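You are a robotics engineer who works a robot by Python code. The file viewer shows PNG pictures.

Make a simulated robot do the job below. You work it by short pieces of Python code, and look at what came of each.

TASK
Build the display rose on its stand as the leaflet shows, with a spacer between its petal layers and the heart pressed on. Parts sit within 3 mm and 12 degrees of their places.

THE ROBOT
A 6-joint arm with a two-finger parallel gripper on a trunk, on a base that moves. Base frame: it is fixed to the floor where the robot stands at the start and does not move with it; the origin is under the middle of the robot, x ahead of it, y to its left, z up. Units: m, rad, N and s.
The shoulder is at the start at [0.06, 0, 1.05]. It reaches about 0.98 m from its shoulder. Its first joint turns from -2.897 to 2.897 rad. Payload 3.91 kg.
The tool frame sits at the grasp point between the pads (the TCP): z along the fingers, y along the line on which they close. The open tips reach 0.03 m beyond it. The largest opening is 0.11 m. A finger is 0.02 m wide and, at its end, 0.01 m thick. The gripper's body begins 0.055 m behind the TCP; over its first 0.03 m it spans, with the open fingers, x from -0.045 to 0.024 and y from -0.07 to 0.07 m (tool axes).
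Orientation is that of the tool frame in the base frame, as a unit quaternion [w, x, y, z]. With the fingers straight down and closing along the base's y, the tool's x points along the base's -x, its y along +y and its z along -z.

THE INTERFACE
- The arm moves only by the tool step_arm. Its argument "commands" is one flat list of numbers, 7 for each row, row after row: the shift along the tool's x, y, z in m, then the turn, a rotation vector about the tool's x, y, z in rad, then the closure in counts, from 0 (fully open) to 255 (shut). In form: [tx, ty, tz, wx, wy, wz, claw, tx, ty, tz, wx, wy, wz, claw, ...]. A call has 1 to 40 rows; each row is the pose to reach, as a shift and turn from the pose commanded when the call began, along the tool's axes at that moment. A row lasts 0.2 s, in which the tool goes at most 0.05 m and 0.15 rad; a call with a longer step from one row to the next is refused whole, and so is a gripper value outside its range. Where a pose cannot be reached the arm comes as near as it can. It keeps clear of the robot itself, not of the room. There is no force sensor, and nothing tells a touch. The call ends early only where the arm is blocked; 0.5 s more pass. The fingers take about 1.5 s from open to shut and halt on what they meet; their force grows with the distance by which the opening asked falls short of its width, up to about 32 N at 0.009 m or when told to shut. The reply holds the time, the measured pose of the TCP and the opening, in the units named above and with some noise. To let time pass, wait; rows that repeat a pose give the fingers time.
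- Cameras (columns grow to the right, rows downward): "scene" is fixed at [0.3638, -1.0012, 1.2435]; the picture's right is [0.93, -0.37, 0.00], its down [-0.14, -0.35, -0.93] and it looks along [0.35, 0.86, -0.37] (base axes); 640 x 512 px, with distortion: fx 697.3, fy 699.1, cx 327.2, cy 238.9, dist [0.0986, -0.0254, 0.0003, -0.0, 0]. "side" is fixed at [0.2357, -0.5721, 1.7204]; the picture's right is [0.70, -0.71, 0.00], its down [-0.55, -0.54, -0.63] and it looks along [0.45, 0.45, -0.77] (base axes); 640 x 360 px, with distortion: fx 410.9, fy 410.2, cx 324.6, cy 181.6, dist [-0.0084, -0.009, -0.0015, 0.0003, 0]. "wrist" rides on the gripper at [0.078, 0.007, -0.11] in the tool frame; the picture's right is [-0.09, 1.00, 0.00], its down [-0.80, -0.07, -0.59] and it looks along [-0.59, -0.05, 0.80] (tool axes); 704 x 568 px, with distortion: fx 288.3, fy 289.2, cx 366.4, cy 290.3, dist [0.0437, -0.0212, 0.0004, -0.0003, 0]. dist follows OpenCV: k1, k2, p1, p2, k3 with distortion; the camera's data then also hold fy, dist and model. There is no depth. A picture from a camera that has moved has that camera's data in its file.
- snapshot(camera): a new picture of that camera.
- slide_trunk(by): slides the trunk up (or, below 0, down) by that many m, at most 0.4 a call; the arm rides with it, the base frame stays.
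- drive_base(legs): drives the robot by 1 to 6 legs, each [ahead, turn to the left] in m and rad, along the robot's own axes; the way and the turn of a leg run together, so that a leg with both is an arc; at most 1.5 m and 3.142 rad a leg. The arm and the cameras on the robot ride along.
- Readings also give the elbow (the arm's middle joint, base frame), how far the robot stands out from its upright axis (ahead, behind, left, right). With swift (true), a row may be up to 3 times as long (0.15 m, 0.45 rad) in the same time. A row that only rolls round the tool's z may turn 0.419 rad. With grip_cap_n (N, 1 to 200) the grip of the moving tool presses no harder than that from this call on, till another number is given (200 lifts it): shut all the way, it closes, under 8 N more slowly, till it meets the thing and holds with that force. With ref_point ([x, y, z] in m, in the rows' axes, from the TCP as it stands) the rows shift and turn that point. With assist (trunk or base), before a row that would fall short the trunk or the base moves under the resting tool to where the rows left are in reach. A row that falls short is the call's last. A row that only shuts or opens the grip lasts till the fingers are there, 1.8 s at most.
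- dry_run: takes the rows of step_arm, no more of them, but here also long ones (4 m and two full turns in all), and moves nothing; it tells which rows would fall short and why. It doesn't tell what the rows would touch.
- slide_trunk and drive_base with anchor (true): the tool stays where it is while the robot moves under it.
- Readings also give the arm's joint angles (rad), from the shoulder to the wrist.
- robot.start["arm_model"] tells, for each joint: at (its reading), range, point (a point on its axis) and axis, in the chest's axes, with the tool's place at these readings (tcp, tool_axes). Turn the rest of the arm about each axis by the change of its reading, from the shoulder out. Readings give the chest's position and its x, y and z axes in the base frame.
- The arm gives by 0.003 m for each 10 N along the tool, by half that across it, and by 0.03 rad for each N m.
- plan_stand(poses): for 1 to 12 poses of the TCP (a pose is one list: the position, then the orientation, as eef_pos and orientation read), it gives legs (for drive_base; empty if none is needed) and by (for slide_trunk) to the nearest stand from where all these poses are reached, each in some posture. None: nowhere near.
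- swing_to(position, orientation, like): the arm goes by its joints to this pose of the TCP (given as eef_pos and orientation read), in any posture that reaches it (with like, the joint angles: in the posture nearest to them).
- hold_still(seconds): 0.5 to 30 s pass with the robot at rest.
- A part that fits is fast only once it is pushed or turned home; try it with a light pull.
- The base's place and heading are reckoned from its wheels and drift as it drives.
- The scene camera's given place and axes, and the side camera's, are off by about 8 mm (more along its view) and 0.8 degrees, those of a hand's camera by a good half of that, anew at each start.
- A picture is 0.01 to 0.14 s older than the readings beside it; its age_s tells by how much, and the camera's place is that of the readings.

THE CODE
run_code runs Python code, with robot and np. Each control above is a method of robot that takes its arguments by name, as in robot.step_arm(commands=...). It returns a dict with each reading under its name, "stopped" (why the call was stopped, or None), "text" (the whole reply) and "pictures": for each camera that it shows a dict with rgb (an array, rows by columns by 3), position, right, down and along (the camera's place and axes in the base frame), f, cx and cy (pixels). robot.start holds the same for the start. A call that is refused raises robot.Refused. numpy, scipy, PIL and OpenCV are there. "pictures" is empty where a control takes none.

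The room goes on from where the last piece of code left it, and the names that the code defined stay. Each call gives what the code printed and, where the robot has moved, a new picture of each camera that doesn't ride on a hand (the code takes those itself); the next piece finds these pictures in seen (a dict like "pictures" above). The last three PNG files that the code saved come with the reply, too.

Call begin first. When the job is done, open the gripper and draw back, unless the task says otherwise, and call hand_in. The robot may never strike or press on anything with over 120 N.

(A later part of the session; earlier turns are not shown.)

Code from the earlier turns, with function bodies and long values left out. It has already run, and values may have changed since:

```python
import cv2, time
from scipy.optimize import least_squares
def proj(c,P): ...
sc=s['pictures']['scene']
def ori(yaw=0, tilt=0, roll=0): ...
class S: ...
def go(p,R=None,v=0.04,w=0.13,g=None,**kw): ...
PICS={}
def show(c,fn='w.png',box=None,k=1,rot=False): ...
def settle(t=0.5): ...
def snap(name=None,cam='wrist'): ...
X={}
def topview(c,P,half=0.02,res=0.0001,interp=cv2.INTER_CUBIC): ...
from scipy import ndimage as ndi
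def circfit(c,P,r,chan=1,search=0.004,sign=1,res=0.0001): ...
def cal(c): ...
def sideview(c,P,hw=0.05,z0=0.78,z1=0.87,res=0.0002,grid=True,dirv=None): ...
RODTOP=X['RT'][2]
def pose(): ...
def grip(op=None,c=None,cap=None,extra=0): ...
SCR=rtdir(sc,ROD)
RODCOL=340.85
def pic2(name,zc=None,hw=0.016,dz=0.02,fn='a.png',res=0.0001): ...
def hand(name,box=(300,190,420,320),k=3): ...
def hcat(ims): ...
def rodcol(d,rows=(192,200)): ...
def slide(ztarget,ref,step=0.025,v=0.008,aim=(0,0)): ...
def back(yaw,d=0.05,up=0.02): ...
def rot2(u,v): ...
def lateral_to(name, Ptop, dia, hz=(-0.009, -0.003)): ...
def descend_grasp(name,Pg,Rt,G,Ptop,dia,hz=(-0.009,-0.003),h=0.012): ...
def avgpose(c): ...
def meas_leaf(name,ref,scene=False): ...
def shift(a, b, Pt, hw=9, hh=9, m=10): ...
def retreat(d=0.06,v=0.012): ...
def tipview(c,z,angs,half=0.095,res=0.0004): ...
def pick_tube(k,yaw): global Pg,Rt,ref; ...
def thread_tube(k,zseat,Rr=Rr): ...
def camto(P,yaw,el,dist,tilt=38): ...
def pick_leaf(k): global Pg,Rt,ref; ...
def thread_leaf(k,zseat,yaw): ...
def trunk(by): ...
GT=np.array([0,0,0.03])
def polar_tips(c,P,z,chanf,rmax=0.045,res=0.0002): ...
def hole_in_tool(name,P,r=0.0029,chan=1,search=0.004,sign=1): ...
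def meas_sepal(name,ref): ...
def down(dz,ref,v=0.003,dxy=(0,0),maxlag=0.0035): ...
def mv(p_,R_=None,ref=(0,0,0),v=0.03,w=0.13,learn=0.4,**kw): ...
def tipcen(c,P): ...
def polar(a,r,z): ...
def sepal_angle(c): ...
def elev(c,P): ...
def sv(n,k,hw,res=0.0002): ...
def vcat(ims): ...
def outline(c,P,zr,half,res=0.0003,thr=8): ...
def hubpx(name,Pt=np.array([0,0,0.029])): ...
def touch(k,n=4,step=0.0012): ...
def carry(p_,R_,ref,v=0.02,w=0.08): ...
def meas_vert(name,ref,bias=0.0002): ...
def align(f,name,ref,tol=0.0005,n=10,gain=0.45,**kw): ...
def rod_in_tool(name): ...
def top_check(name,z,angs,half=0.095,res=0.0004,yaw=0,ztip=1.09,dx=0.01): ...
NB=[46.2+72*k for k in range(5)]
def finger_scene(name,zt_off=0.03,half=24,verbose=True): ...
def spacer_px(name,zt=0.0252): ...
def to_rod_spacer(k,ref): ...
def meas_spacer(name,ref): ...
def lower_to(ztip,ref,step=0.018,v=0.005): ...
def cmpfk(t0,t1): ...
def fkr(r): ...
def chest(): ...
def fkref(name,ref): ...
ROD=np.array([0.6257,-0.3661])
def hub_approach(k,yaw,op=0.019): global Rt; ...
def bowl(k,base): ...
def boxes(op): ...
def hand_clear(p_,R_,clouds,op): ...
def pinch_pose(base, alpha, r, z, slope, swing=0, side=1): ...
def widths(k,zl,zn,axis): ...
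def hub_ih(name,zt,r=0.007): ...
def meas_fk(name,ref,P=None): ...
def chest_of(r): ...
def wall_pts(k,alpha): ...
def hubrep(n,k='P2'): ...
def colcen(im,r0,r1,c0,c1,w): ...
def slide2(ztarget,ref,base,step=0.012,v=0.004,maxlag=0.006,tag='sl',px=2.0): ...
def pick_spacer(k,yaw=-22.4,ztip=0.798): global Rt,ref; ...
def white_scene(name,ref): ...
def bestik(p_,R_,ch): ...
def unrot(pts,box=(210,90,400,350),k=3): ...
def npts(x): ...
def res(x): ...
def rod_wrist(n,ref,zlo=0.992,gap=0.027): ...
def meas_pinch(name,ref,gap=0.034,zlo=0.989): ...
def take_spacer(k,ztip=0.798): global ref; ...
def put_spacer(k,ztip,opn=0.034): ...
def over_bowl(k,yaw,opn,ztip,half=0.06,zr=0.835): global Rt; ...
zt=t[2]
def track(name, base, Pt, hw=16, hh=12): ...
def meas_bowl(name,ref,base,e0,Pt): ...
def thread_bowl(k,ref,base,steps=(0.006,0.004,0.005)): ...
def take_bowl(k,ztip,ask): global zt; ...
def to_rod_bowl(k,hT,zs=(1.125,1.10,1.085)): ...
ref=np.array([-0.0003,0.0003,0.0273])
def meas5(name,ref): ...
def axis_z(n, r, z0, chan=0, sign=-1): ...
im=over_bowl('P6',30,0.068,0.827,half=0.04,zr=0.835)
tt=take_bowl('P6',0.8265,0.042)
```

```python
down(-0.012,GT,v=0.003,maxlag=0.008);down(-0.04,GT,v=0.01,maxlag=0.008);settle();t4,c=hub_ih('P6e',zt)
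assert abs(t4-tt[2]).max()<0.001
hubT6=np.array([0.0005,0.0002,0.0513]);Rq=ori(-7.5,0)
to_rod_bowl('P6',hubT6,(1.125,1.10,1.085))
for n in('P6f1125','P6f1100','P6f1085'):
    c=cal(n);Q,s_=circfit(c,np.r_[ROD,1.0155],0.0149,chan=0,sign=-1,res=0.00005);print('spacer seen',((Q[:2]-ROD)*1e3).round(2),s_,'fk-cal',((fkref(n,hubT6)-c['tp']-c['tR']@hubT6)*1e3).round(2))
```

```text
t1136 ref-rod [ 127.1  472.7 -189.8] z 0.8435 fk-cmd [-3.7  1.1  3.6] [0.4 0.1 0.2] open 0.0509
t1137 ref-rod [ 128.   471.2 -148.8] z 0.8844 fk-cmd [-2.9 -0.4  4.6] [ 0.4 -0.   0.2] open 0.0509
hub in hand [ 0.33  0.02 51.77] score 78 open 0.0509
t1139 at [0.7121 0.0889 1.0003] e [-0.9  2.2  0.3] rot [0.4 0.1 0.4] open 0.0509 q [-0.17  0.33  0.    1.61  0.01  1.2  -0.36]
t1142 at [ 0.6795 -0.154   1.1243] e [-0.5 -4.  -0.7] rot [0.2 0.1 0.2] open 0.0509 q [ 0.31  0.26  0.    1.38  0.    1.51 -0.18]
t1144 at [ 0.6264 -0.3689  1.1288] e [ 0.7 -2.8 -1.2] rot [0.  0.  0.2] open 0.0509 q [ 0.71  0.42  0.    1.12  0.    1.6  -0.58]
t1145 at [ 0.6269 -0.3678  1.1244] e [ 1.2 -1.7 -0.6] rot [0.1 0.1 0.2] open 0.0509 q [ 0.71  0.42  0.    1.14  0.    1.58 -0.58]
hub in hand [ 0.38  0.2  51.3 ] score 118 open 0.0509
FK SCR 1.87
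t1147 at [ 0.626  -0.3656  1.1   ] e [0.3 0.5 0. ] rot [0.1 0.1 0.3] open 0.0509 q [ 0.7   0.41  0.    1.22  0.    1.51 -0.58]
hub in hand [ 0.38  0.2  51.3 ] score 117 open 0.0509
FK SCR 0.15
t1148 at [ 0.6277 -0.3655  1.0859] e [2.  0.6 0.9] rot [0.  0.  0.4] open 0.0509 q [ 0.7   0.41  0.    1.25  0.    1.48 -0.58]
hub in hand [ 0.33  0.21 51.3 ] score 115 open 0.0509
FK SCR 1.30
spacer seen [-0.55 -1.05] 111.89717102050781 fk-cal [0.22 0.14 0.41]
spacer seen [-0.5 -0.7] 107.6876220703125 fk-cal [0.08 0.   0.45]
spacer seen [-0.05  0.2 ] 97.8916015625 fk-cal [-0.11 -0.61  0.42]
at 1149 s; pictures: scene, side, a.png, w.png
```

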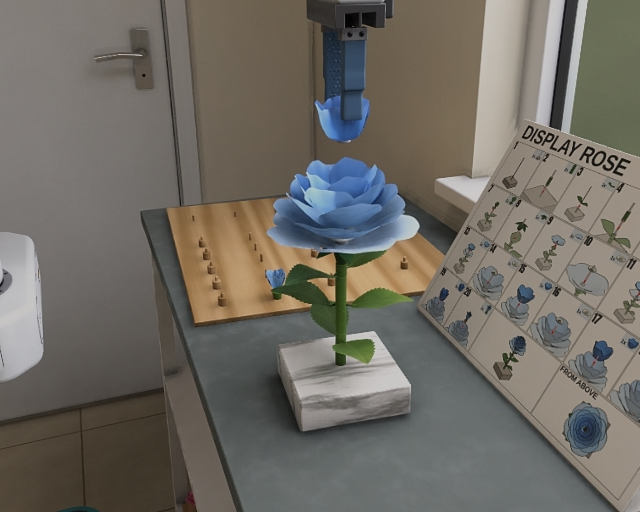

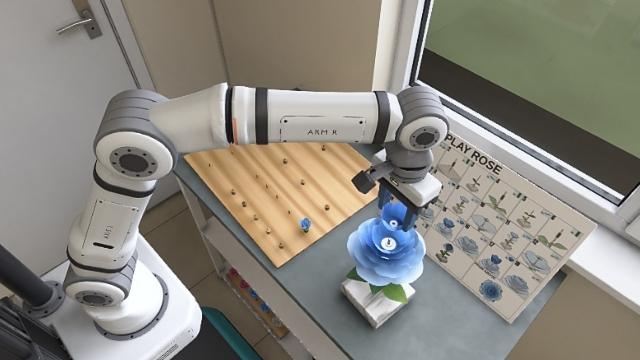

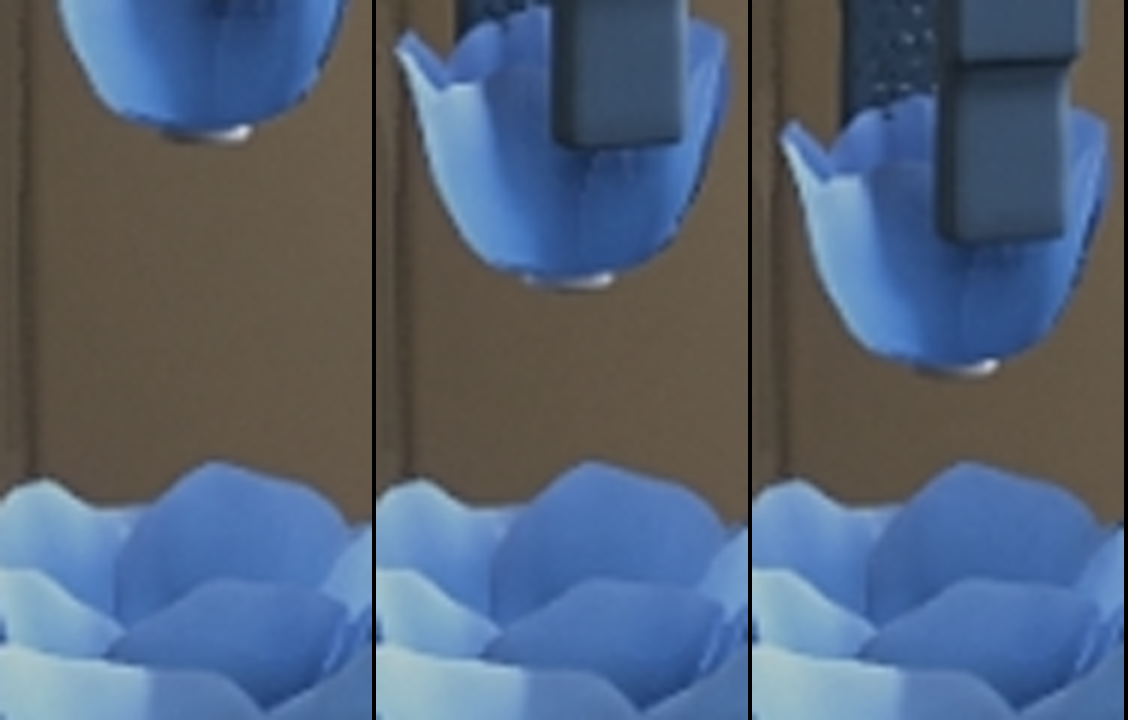

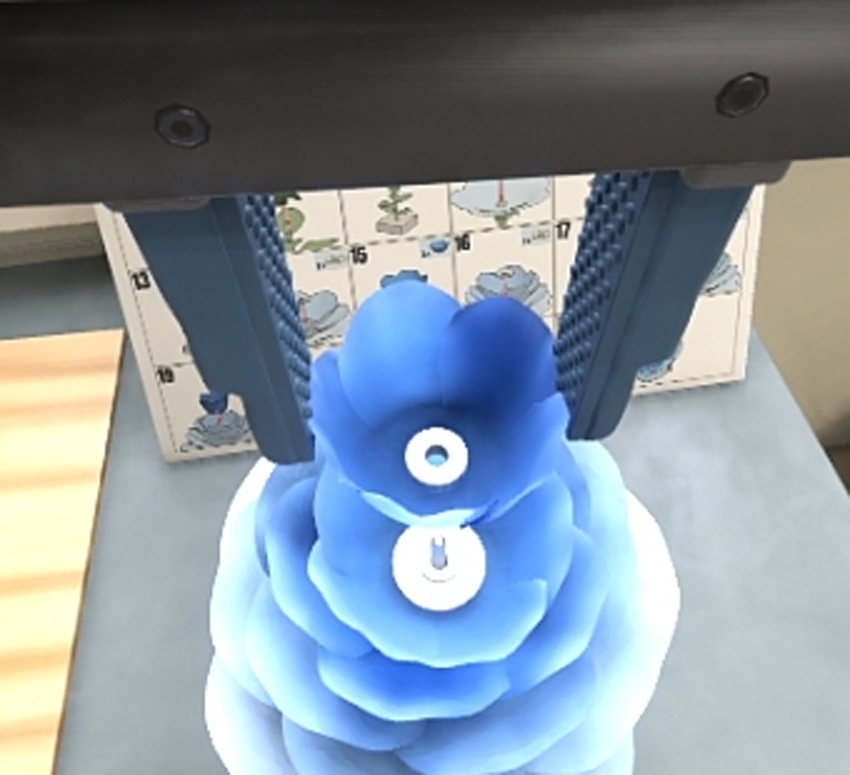

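```python
hubT6=np.array([0.0001,0.0005,0.0513]);FT=np.array([0,-0.036,0.0])
for n in('P6f1100','P6f1085'): print(n,track(n,'P6f1085',FT),(fkref(n,hubT6)[:2]-ROD)@SCR)
carry(np.r_[ROD,1.058],Rq,hubT6,v=0.008);carry(np.r_[ROD,1.0435],Rq,hubT6,v=0.004);settle()
ok=align(meas_bowl,'P6g',hubT6,base='P6f1085',e0=0.0019,Pt=FT);print(ok)
pic2('P6g',1.035,0.04,0.035,res=0.00012);show(hand('P6g',(260,130,470,340),4),'w.png')
```

```text
P6f1100 (np.float64(-0.001348103119485856), np.float32(0.96283853)) 0.00045758619636421586
P6f1085 (np.float64(0.0), np.float32(0.99972117)) 0.001605492505498222
t1150 at [ 0.6253 -0.3658  1.058 ] e [-0.4  0.3  0. ] rot [0.1 0.1 0.2] open 0.0509 q [ 0.71  0.41  0.    1.33  0.    1.4  -0.58]
t1151 at [ 0.6264 -0.3653  1.0433] e [ 0.7  0.8 -0.2] rot [0.1 0.1 0.3] open 0.0509 q [ 0.7   0.42  0.    1.36  0.    1.36 -0.58]
scene 0.79 (0.88) FK 0.27 0.84 e [0.91 0.54] z 1.0440
scene 0.07 (0.89) FK -0.47 0.36 e [0.06 0.37] z 1.0433
True
at 1153 s; pictures: scene, side, a.png, w.png
```

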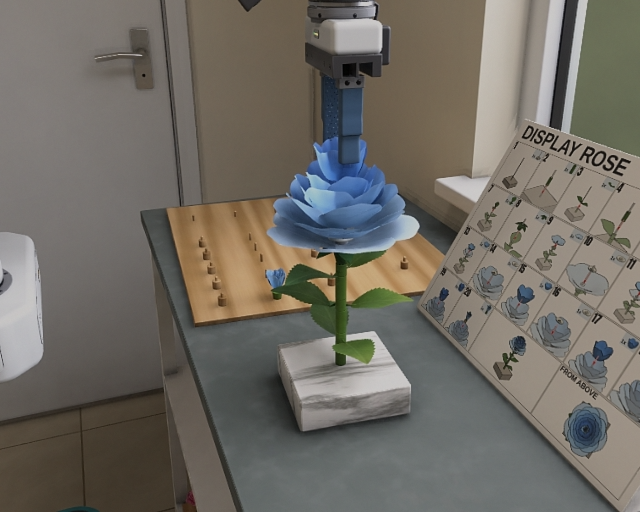

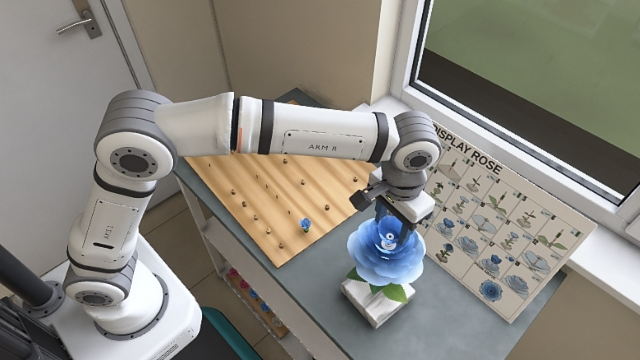

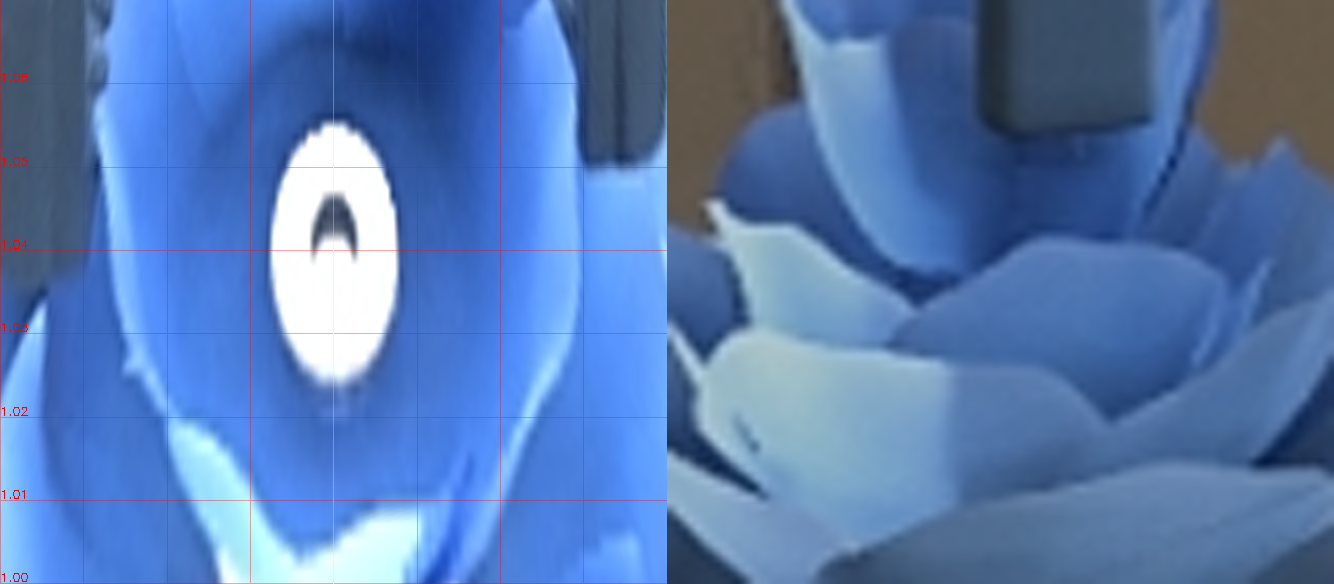

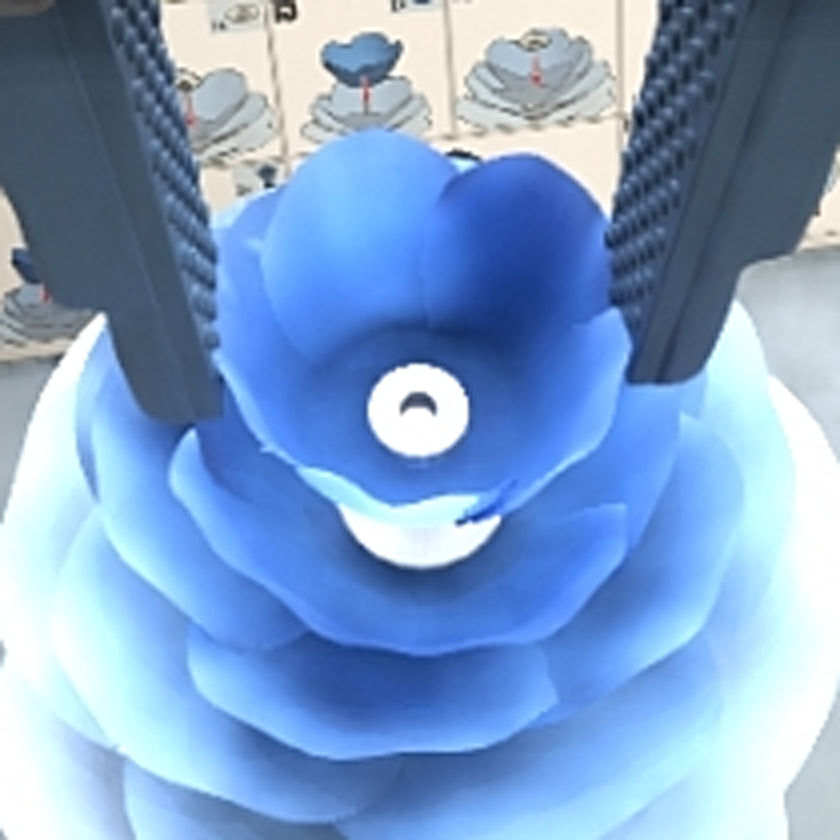

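```python
print(thread_bowl('P6',hubT6,'P6g',(0.005,0.004,0.002)));settle();snap('P6j');snap('P6j_s','scene');print(fkref('P6j',GT))
show(hcat([cv2.resize(PICS[n+'_s']['rgb'][125:225,290:395],None,fx=6,fy=6,interpolation=cv2.INTER_CUBIC) for n in('P6g','P6j')]),'a.png')
```

```text
t1154 ref-rod [ 0.4 -0.4  4.5] z 1.0378 fk-cmd [-1.8 -1.   2.3] [-0.  -0.   0.2] open 0.0509
(array([0., 0.]), 0.99)
t1155 ref-rod [-0.4  0.3  0.1] z 1.0334 fk-cmd [-2.5 -0.3  1.8] [0.1 0.1 0.2] open 0.0509
(array([ 0.  , -0.25]), 0.95)
t1155 ref-rod [-0.5  0.4 -1.4] z 1.0319 fk-cmd [-2.7 -0.2  2.4] [0.1 0.1 0.2] open 0.0509
(array([ 0. , -0.5]), 0.94)
True
[ 0.6257 -0.3663  1.0541]
at 1156 s; pictures: scene, side, w.png, a.png
```

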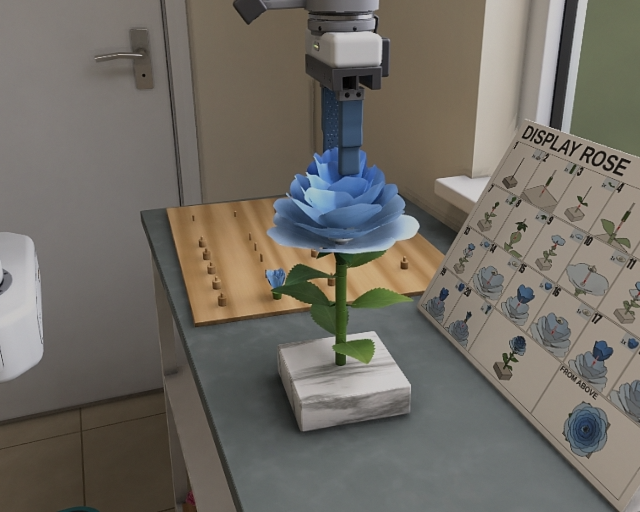

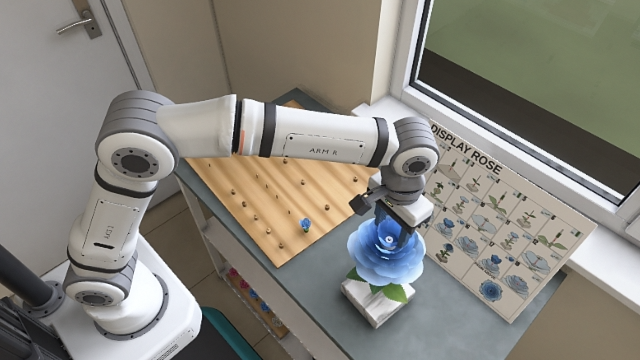

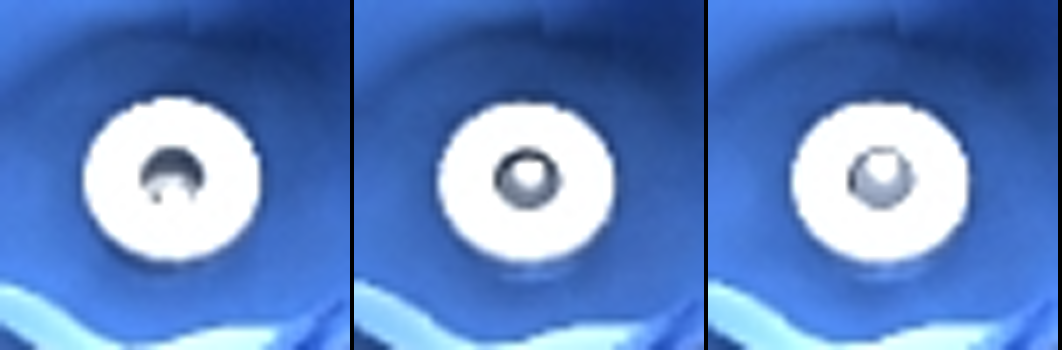

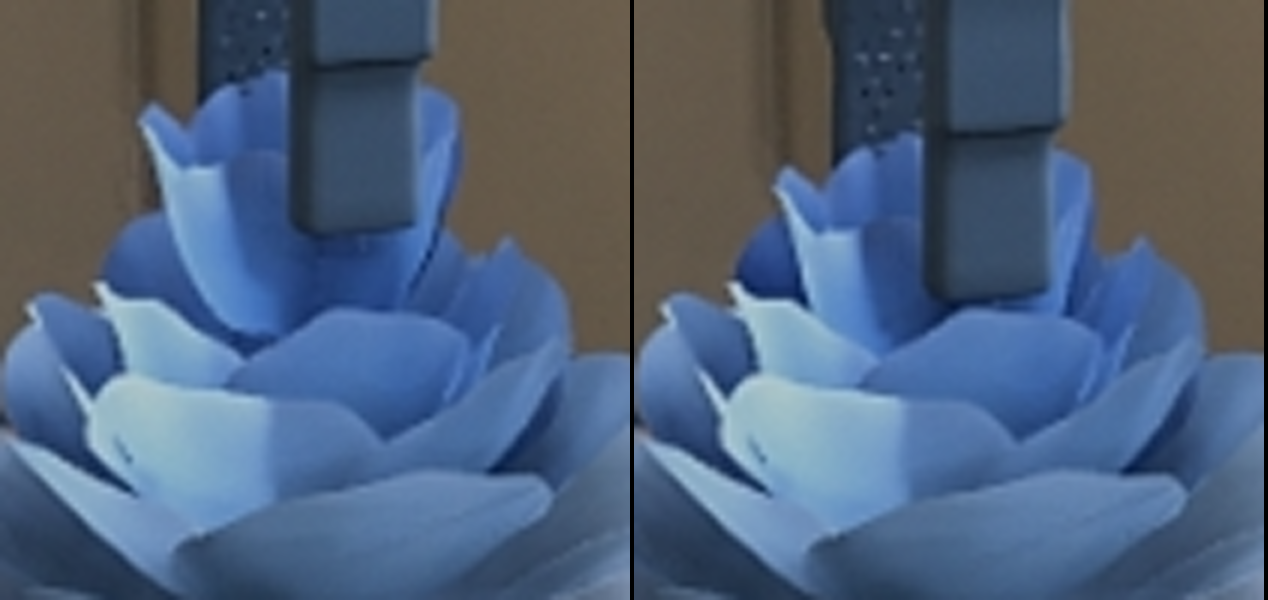

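```python
grip(0.058,extra=2);settle();snap('P6k');snap('P6k_s','scene')
grip(0.064,extra=1);go(S.p+[0,0,0.02],v=0.006,quiet=True);go(S.p+[0,0,0.04],v=0.02,quiet=True)
im=top_check('p6top',1.050,NB,yaw=-22.4,ztip=1.115,dx=0.04,half=0.06,res=0.0002);snap('p6top_s','scene')
show(hcat([im,hand('P6k',(260,130,470,340),2.8)]),'w.png')
show(hcat([cv2.resize(PICS[n+'_s']['rgb'][125:225,290:395],None,fx=4,fy=4,interpolation=cv2.INTER_CUBIC) for n in('P6j','P6k','p6top')]),'a.png')
axis_z('P6k',0.007,1.0235)
```

```text
grip 121 opening 0.0581
grip 107 opening 0.0637
t1162 at [ 0.6648 -0.3817  1.114 ] e [ 2.1 -0.4 -1. ] rot [0.1 0.2 0.4] open 0.0637 q [ 0.68  0.53  0.    1.05  0.    1.57 -0.3 ]
P6k tip off [-0.15 -0.75] z raw 1.0220 z rel 1.0220 101 120
at 1162 s; pictures: scene, side, w.png, a.png
```

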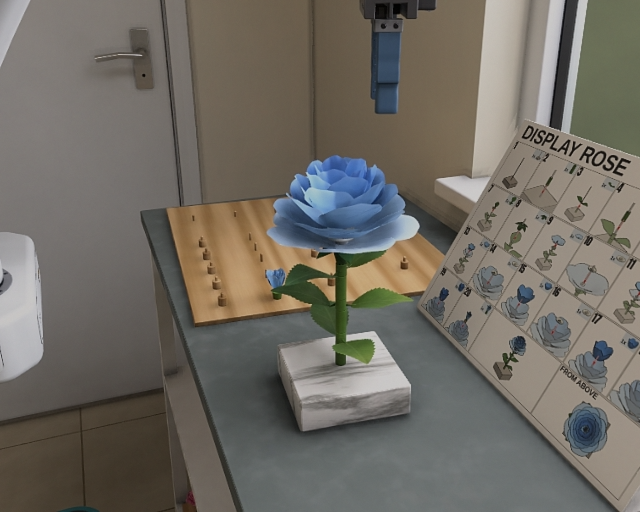

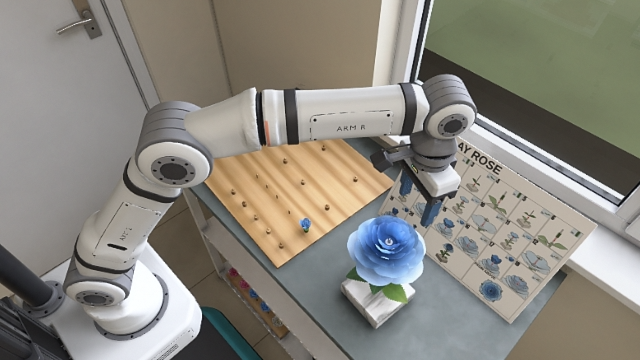

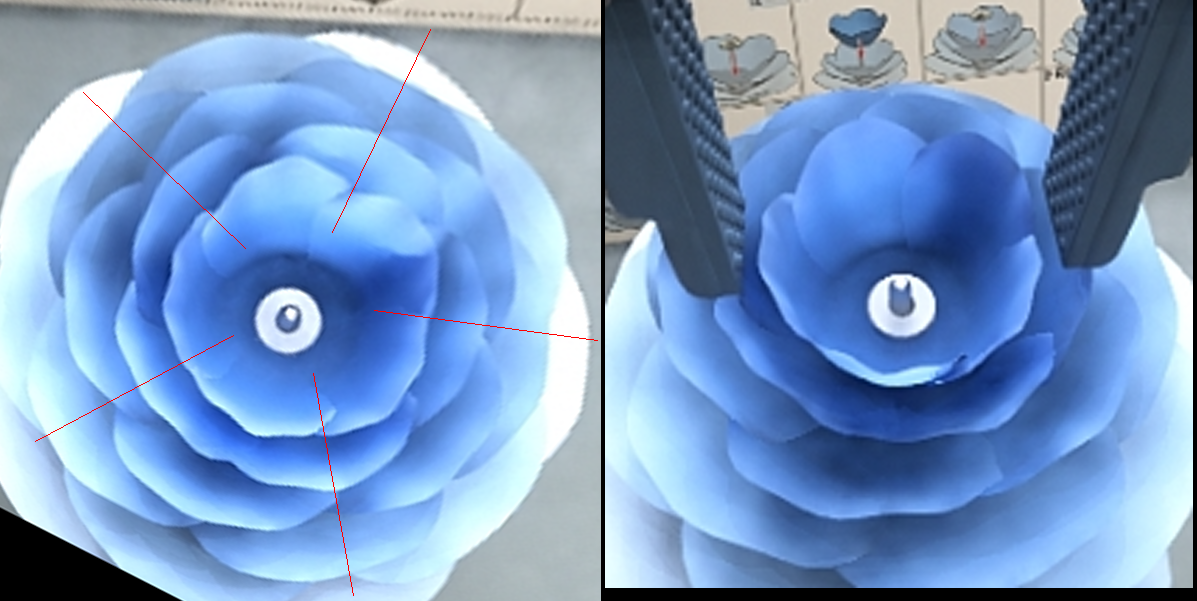

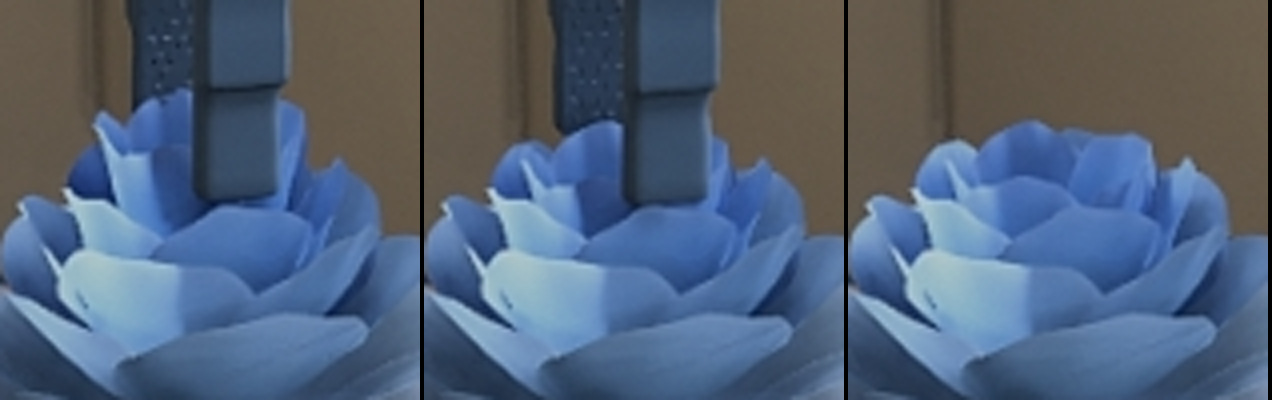

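```python
P=X['HE']
mv((0.63,-0.2,1.115),ori(-10,0),GT,v=0.04);mv(np.r_[P[:2],0.98],ori(-10,0),GT,v=0.04);grip(0.05,cap=10)
ims=[];ims2=[]
for i,(yaw,dx,z) in enumerate(((-22.4,0.078,0.86),(-22.4,0.0,0.85),(40,0,0.85),(-70,0,0.85))):
    a=np.radians(yaw);mv(np.r_[P[:2]+dx*np.array([np.cos(a),np.sin(a)]),z+0.02*(i==0)],ori(yaw,0),GT,v=0.03);settle();c=cal(snap('HE%d'%i))
    u,v=np.round(proj(c,np.r_[P[:2],0.815])).astype(int);ims.append(hand('HE%d'%i,(u-40,v-45,u+40,v+45),4));ims2.append(topview(c,np.r_[P[:2],0.826],0.02,0.000125))
show(vcat([hcat(ims),hcat(ims2)]),'w.png')
show(seen['scene'],'a.png',box=(250,258,305,308),k=14)
```

```text
t1164 at [ 0.6264 -0.201   1.1159] e [-3.6 -1.   0.9] rot [ 0.3 -0.1 -0. ] open 0.0637 q [ 0.44  0.17  0.    1.57  0.    1.4  -0.26]
t1165 at [ 0.6259 -0.1157  0.9803] e [-0.8 -0.3  0.3] rot [ 0.3 -0.1 -0. ] open 0.0637 q [ 0.27  0.18  0.    1.93  0.01  1.02 -0.09]
grip 139 opening 0.0504
t1168 at [ 0.7001 -0.1448  0.8812] e [1.4 0.4 1.2] rot [0.3 0.  0.4] open 0.0504 q [0.28 0.48 0.   1.79 0.01 0.87 0.1 ]
t1169 at [ 0.6263 -0.1145  0.849 ] e [-0.3  0.9 -1. ] rot [ 0.3 -0.1  0.5] open 0.0504 q [0.26 0.38 0.   2.08 0.01 0.68 0.11]
t1172 at [ 0.6279 -0.1144  0.8503] e [1.3 1.1 0.3] rot [ 0.2 -0.1  0.3] open 0.0504 q [ 0.26  0.38  0.    2.08  0.01  0.69 -0.97]
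t1176 at [ 0.626  -0.1149  0.8498] e [-0.6  0.5 -0.2] rot [ 0.1  0.2 -0.1] open 0.0504 q [0.26 0.38 0.   2.08 0.   0.69 0.96]
at 1176 s; pictures: scene, side, w.png, a.png
```

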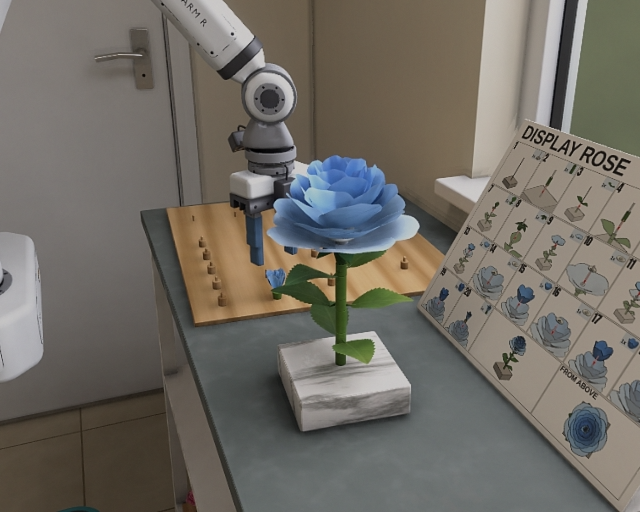

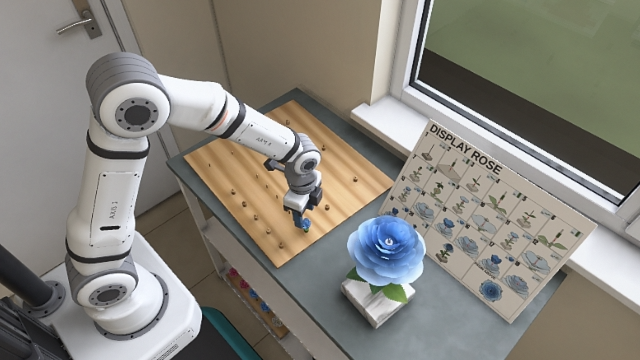

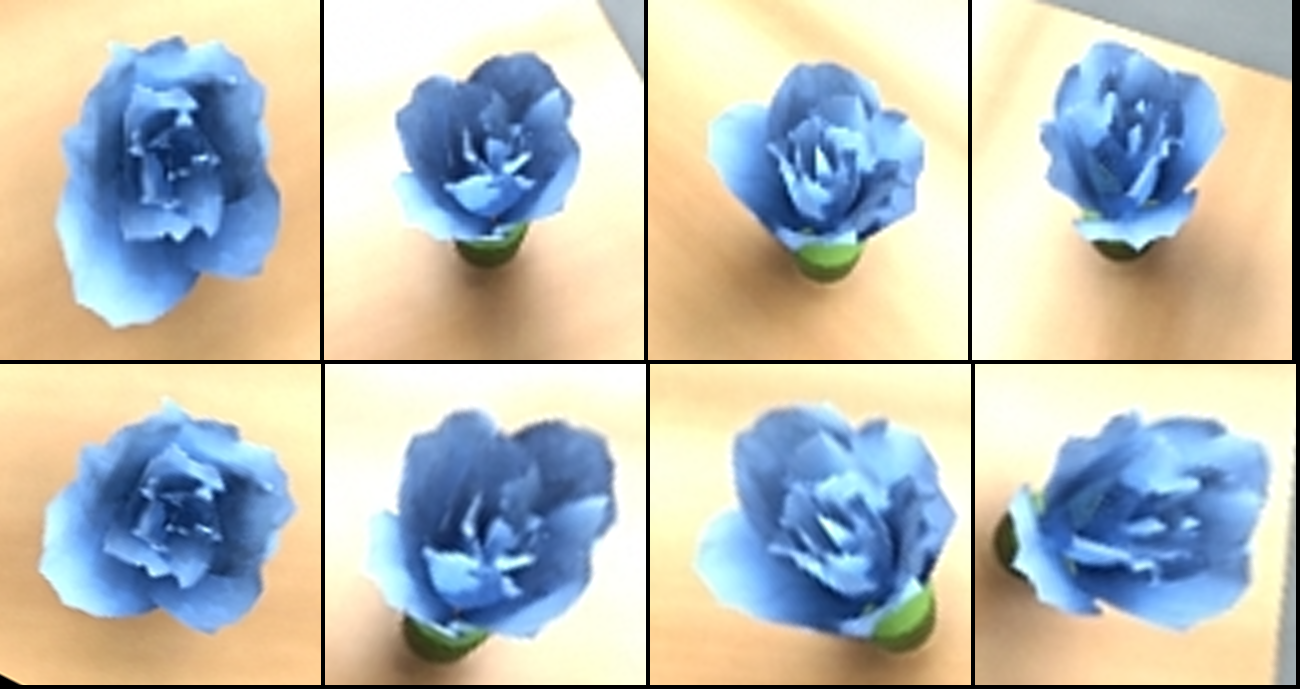

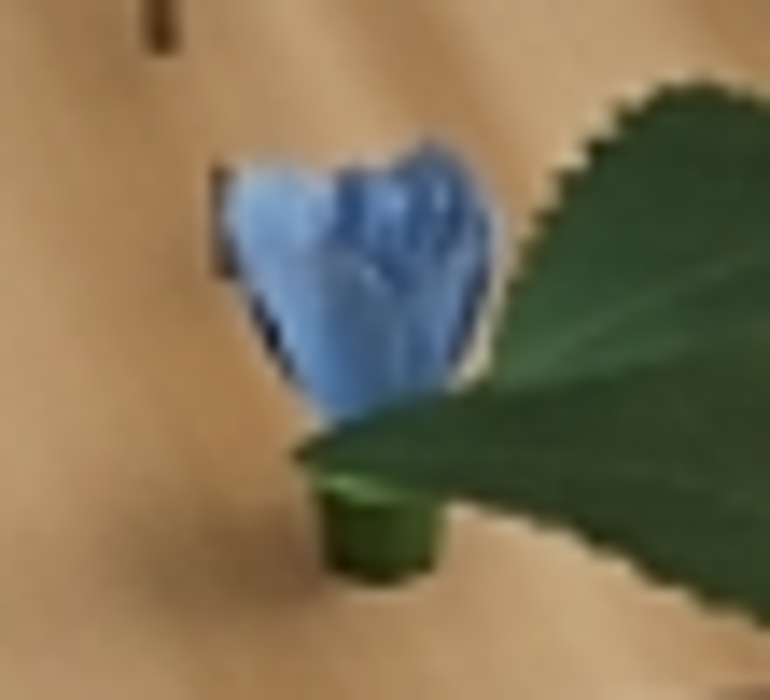

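```python
ims=[];A=[];b=[]
for n in('HE1','HE2','HE3'):
    c=cal(n);im=topview(c,np.r_[P[:2],0.7875],0.014,0.00008).copy();f=im.astype(int)
    m=(f[...,1]>f[...,0]-2)&(f[...,1]>f[...,2]+8)&(f[...,0]<150);m=ndi.binary_opening(m,iterations=2)
    # outer edge of the green hub, on the side towards the camera
    d=c['position'][:2]-P[:2];d/=np.linalg.norm(d);pts=[]
    dark=ndi.gaussian_filter(f[...,0].astype(float),2)
    for a in np.radians(np.arange(-65,66,5))+np.arctan2(d[1],d[0]):
        rr=np.arange(0.004,0.012,0.00004);x,y=rr*np.cos(a),rr*np.sin(a);g=ndi.map_coordinates(dark,[(0.014-x)/0.00008,(0.014-y)/0.00008],order=1);i=np.gradient(g).argmax();pts.append((x[i],y[i]))
    pts=np.array(pts);o=least_squares(lambda x:np.hypot(*(pts-x[:2]).T)-x[2],[0,0,0.007],loss='soft_l1',f_scale=0.0002);print(n,(o.x*1e3).round(2))
    A.append(pts)
    for x,y in pts: cv2.circle(im,(int((0.014-y)/0.00008),int((0.014-x)/0.00008)),2,(255,0,0),-1)
    ims.append(im)
allp=np.vstack(A);o=least_squares(lambda x:np.hypot(*(allp-x[:2]).T)-x[2],[0,0,0.007],loss='soft_l1',f_scale=0.0002);print((o.x*1e3).round(2))
HEc=P[:2]+o.x[:2];print(HEc)
show(hcat(ims),'w.png')
show(hcat([sideview(cal(n),HEc,0.02,0.775,0.86,0.00014) for n in('HE1','HE2','HE3')]),'a.png')
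```

```text
HE1 [ 1.38 -1.94  6.26]
HE2 [ 2.23 -2.24  7.06]
HE3 [  -9.09 -120.29  124.46]
[ 1.48 -2.33  6.53]
[ 0.6281 -0.1178]
at 1176 s; pictures: w.png, a.png
```

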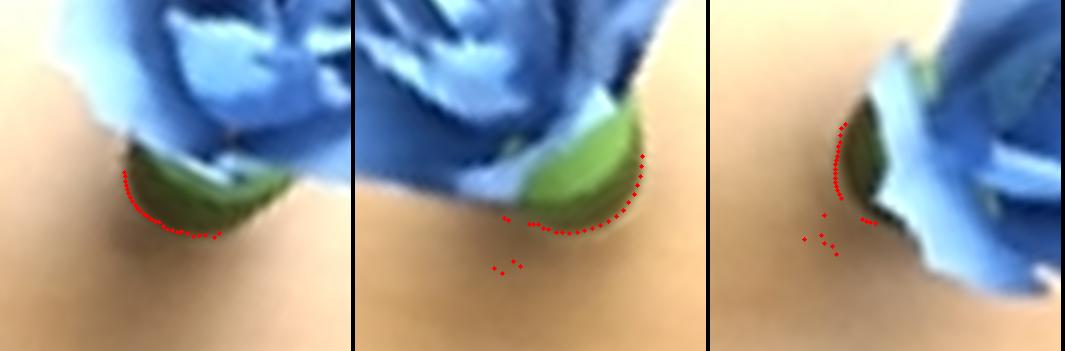

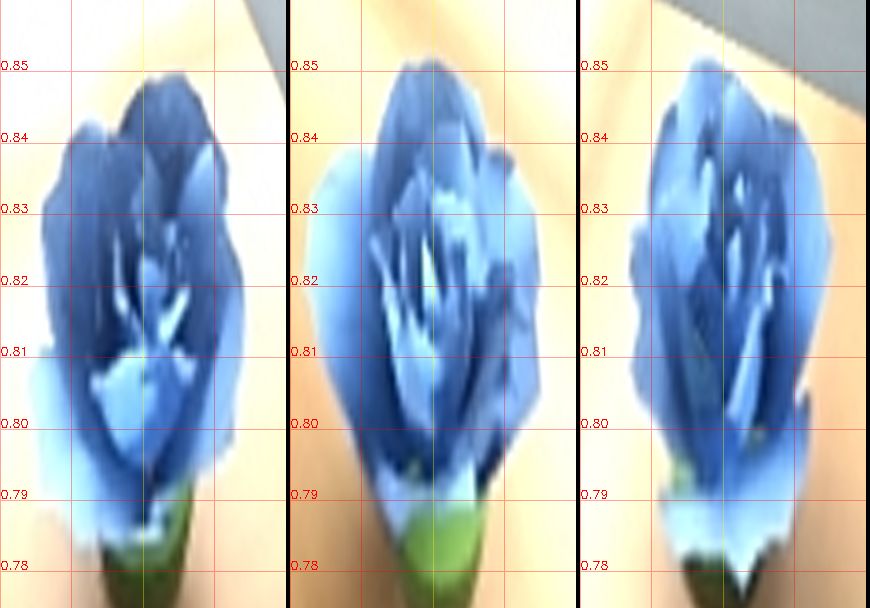

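```python
HEc=np.array([0.6280,-0.1182]);Rt=ori(-21,0)
mv(np.r_[HEc,0.85],Rt,GT,v=0.02);grip(0.044,cap=10,extra=1);mv(np.r_[HEc,0.836],Rt,GT,v=0.006);settle()
print(align(lambda n,r:meas_fk(n,r,HEc),'HEa',GT,tol=0.0006,n=5))
down(pose()[0][2]-0.03-0.8175,GT,v=0.005,maxlag=0.007);settle();snap('HEb');snap('HEb_s','scene');print(fkref('HEb',GT))
grip(0.014,cap=10,extra=4);settle();snap('HEc');snap('HEc_s','scene');print(fkref('HEc',GT))
show(hcat([hand(n,(300,170,430,310),5) for n in('HEb','HEc')]),'w.png')
show(hcat([cv2.resize(PICS[n+'_s']['rgb'][245:308,250:305],None,fx=10,fy=10,interpolation=cv2.INTER_CUBIC) for n in('HEb','HEc')]),'a.png')
```

```text
t1178 at [ 0.6275 -0.118   0.8507] e [-0.5  0.2  0.7] rot [-0.   0.2  0.2] open 0.0504 q [ 0.27  0.38  0.    2.07 -0.    0.7   0.1 ]
grip 153 opening 0.0443
t1180 at [ 0.6274 -0.1188  0.8358] e [-0.6 -0.6 -0.2] rot [-0.   0.2  0.3] open 0.0443 q [ 0.27  0.41  0.    2.08 -0.    0.66  0.1 ]
   e [-0.87 -0.83]
   e [-0.42  0.67]
   e [0.49 0.03]
True
t1185 ref-rod [   1.3  247.4 -215.7] z 0.8176 fk-cmd [-3.9 -0.5  3.8] [-0.   0.2  0.1] open 0.0443
[ 0.6271 -0.1187  0.8184]
grip 223 opening 0.0274
[ 0.628  -0.1187  0.8186]
at 1188 s; pictures: scene, side, w.png, a.png
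```

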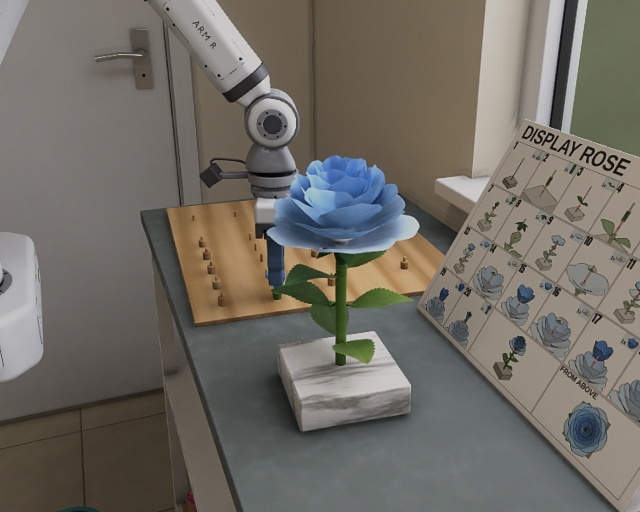

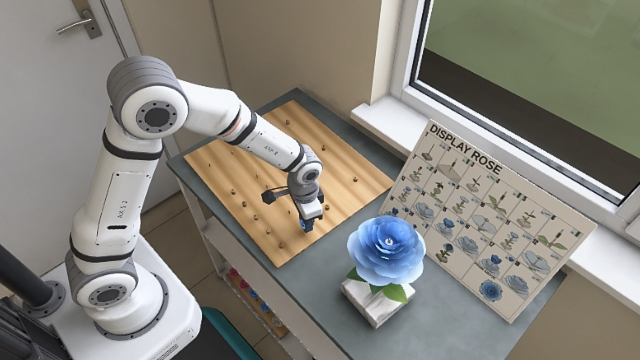

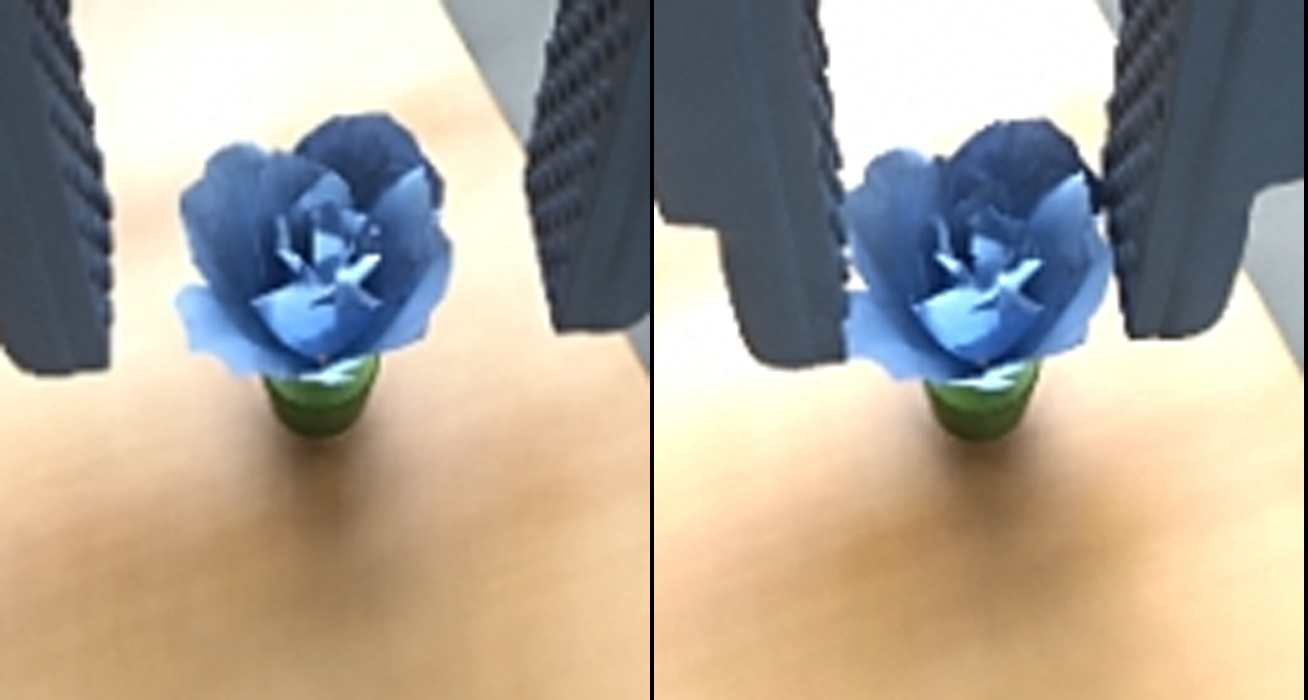

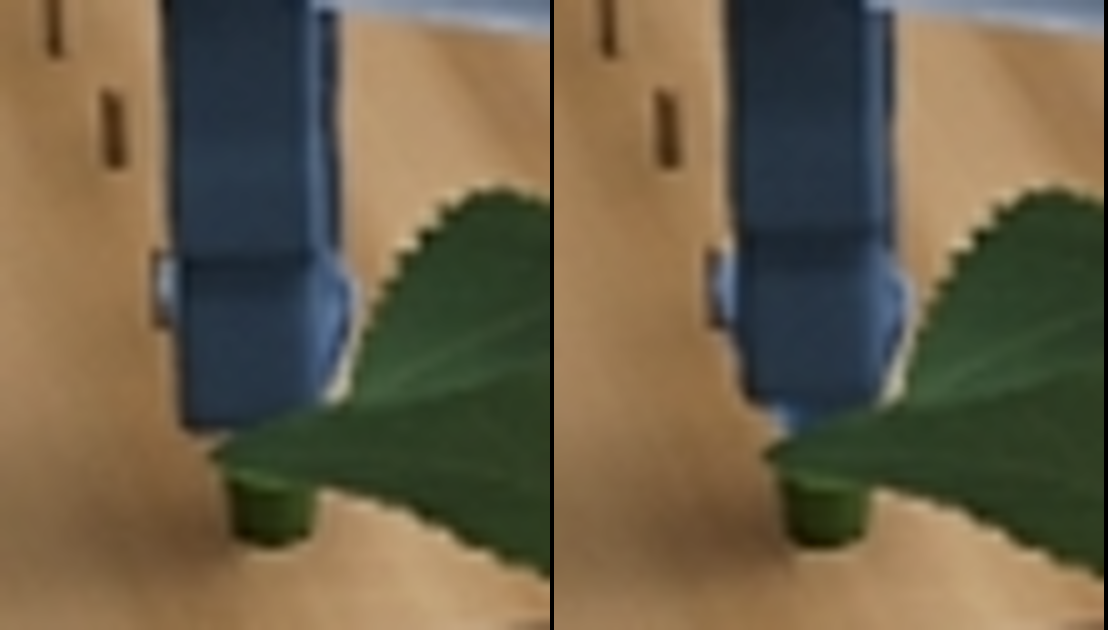

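```python
BUD=np.array([0,0,0.027])
down(-0.0045,GT,v=0.002,maxlag=0.008);settle();snap('HEd');s_=shift('HEc','HEd',BUD,16,18,8);print(s_)
assert abs(s_[0]).max()<1.5
down(-0.012,GT,v=0.003,maxlag=0.008);down(-0.03,GT,v=0.008,maxlag=0.008);settle();snap('HEe');print(shift('HEc','HEe',BUD,16,18,8))
show(hcat([hand(n,(315,160,415,300),4.4) for n in('HEc','HEd','HEe')]),'w.png')
```

```text
t1189 ref-rod [   2.3  247.4 -211.1] z 0.8221 fk-cmd [-3.1 -0.5  3.8] [-0.  -0.   0.2] open 0.0274
(array([0., 0.]), 0.99)
t1191 ref-rod [   2.6  249.2 -200. ] z 0.8333 fk-cmd [-2.6  1.3  3. ] [0.  0.1 0.3] open 0.0274
t1192 ref-rod [   2.8  248.2 -169.9] z 0.8634 fk-cmd [-2.4  0.3  3.1] [0.  0.1 0.2] open 0.0274
(array([0., 0.]), 1.0)
at 1193 s; pictures: scene, side, w.png
```

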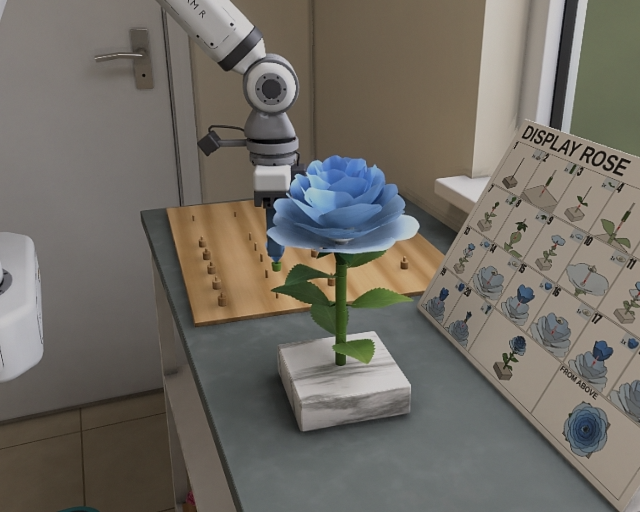

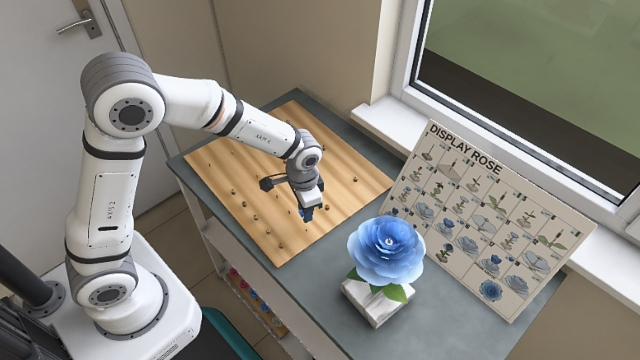

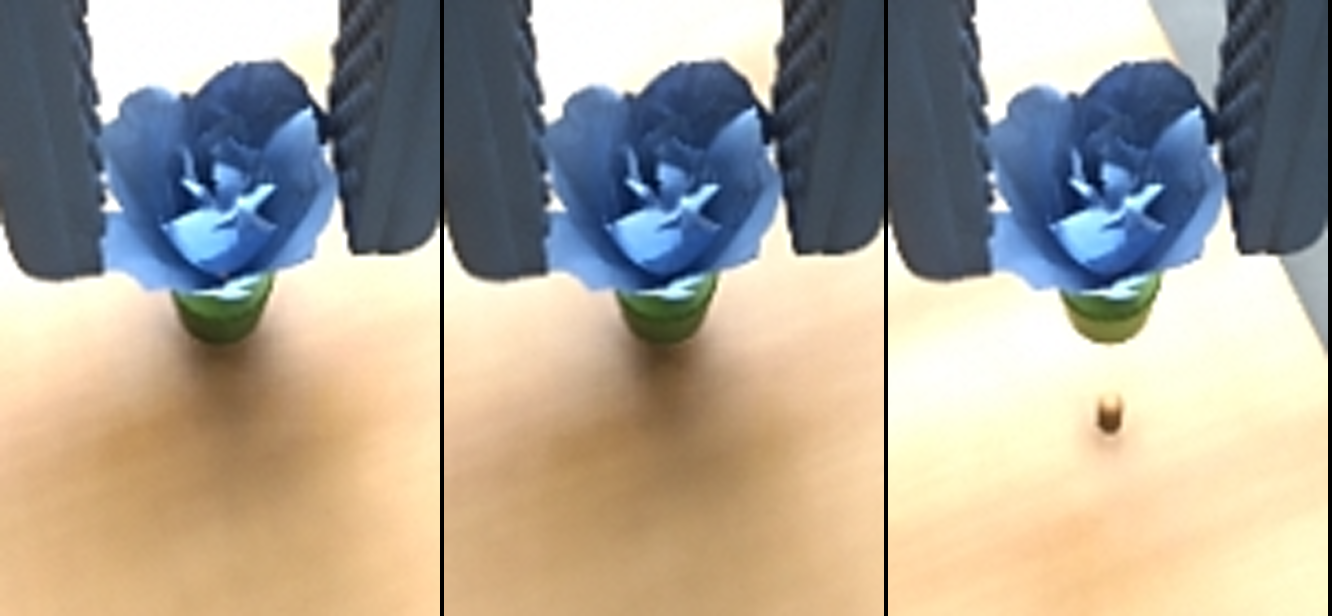

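```python
HB=np.array([0,0,0.0608]);Rq=ori(-22.4,0)
carry((0.628,-0.118,0.95),Rt,HB,v=0.025);carry((0.628,-0.16,1.10),Rq,HB,v=0.03);carry(np.r_[ROD,1.10],Rq,HB,v=0.03);carry(np.r_[ROD,1.08],Rq,HB,v=0.01);settle()
def green_scene(n,ref):
    P=fkref(n,ref);row=int(round(proj(sc,P+[0,0,0.004])[1]+5.6));im=PICS[n+'_s']['rgb'][row-2:row+3,325:358].astype(float).mean(0)
    g=im[:,1]-im[:,0];x=np.arange(0,32,0.02);gi=np.interp(x,np.arange(33),g);bg=np.median(np.r_[g[:4],g[-4:]]);m=gi>bg+0.4*(np.median(g[12:21])-bg)
    cen=(325+(x[m].min()+x[m].max())/2-RODCOL-(P[2]-RODTOP)*3)*0.001
    print(n,'green centre %.2f w %.1f FK SCR %.2f'%(cen*1e3,x[m].max()-x[m].min(),(P[:2]-ROD)@SCR*1e3));return cen
ims=[]
for i,yaw in enumerate((-22.4,-67.4,-112.4,22.6,67.6,-22.4)):
    if i==3: carry(np.r_[ROD,1.08],Rq,HB,v=0.01,w=0.2)
    carry(np.r_[ROD,1.08],ori(yaw,0),HB,v=0.01,w=0.2);settle();n='HEf%d'%i;snap(n);snap(n+'_s','scene');green_scene(n,HB)
    ims.append(cv2.resize(PICS[n+'_s']['rgb'][85:165,316:367],None,fx=4.4,fy=4.4,interpolation=cv2.INTER_CUBIC))
show(hcat(ims),'a.png');print(shift('HEc',n,BUD,16,18,8));show(hand(n,(290,160,440,360),4),'w.png')
```

```text
t1194 at [ 0.6284 -0.1169  0.9513] e [0.4 1.1 1.3] rot [0.  0.1 0.3] open 0.0274 q [0.26 0.19 0.   1.92 0.   1.03 0.1 ]
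t1196 at [ 0.6279 -0.1616  1.0996] e [-0.1 -1.6 -0.4] rot [0.2 0.2 0.1] open 0.0274 q [0.36 0.13 0.   1.58 0.   1.43 0.03]
t1198 at [ 0.6277 -0.3662  1.0999] e [ 2.  -0.1 -0.1] rot [ 0.1 -0.   0.3] open 0.0274 q [ 0.7   0.42  0.    1.19  0.    1.54 -0.32]
t1199 at [ 0.625  -0.3661  1.0794] e [-0.7  0.  -0.6] rot [0.1 0.2 0.2] open 0.0274 q [ 0.71  0.41  0.    1.25  0.    1.48 -0.32]
t1200 at [ 0.6254 -0.3664  1.0794] e [-0.3 -0.3 -0.6] rot [0.1 0.1 0.2] open 0.0274 q [ 0.71  0.41  0.    1.25  0.    1.48 -0.32]
HEf0 green centre 0.06 w 13.1 FK SCR 0.27
t1201 at [ 0.6256 -0.3665  1.079 ] e [-0.1 -0.4 -1. ] rot [0.1 0.2 0.1] open 0.0274 q [0.71 0.41 0.   1.25 0.   1.48 0.47]
HEf1 green centre 0.38 w 13.1 FK SCR 0.75
t1203 at [ 0.6258 -0.366   1.0801] e [0.1 0.1 0.1] rot [ 0.1 -0.  -0.1] open 0.0274 q [0.71 0.41 0.   1.25 0.   1.48 1.26]
HEf2 green centre 0.27 w 12.9 FK SCR 0.24
t1206 at [ 0.6258 -0.366   1.0805] e [0.1 0.1 0.5] rot [-0.   0.1  0.1] open 0.0274 q [ 0.7   0.41  0.    1.25 -0.    1.48 -0.31]
t1207 at [ 0.6263 -0.3649  1.0801] e [0.6 1.2 0.1] rot [0.  0.2 0.2] open 0.0274 q [ 0.7   0.41  0.    1.25 -0.    1.48 -1.1 ]
HEf3 green centre 0.20 w 13.3 FK SCR -0.21
t1209 at [ 0.6257 -0.3664  1.0794] e [-0.  -0.3 -0.6] rot [ 0.3 -0.   0.4] open 0.0274 q [ 0.71  0.41  0.    1.25  0.    1.48 -1.9 ]
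HEf4 green centre 0.92 w 13.3 FK SCR 0.60
t1212 at [ 0.6268 -0.3659  1.079 ] e [ 1.1  0.2 -1. ] rot [ 0.3 -0.1  0.3] open 0.0274 q [ 0.71  0.41  0.    1.25  0.    1.48 -0.32]
HEf5 green centre 0.69 w 13.4 FK SCR 0.72
(array([0., 0.]), 0.91)
at 1212 s; pictures: scene, side, a.png, w.png
```

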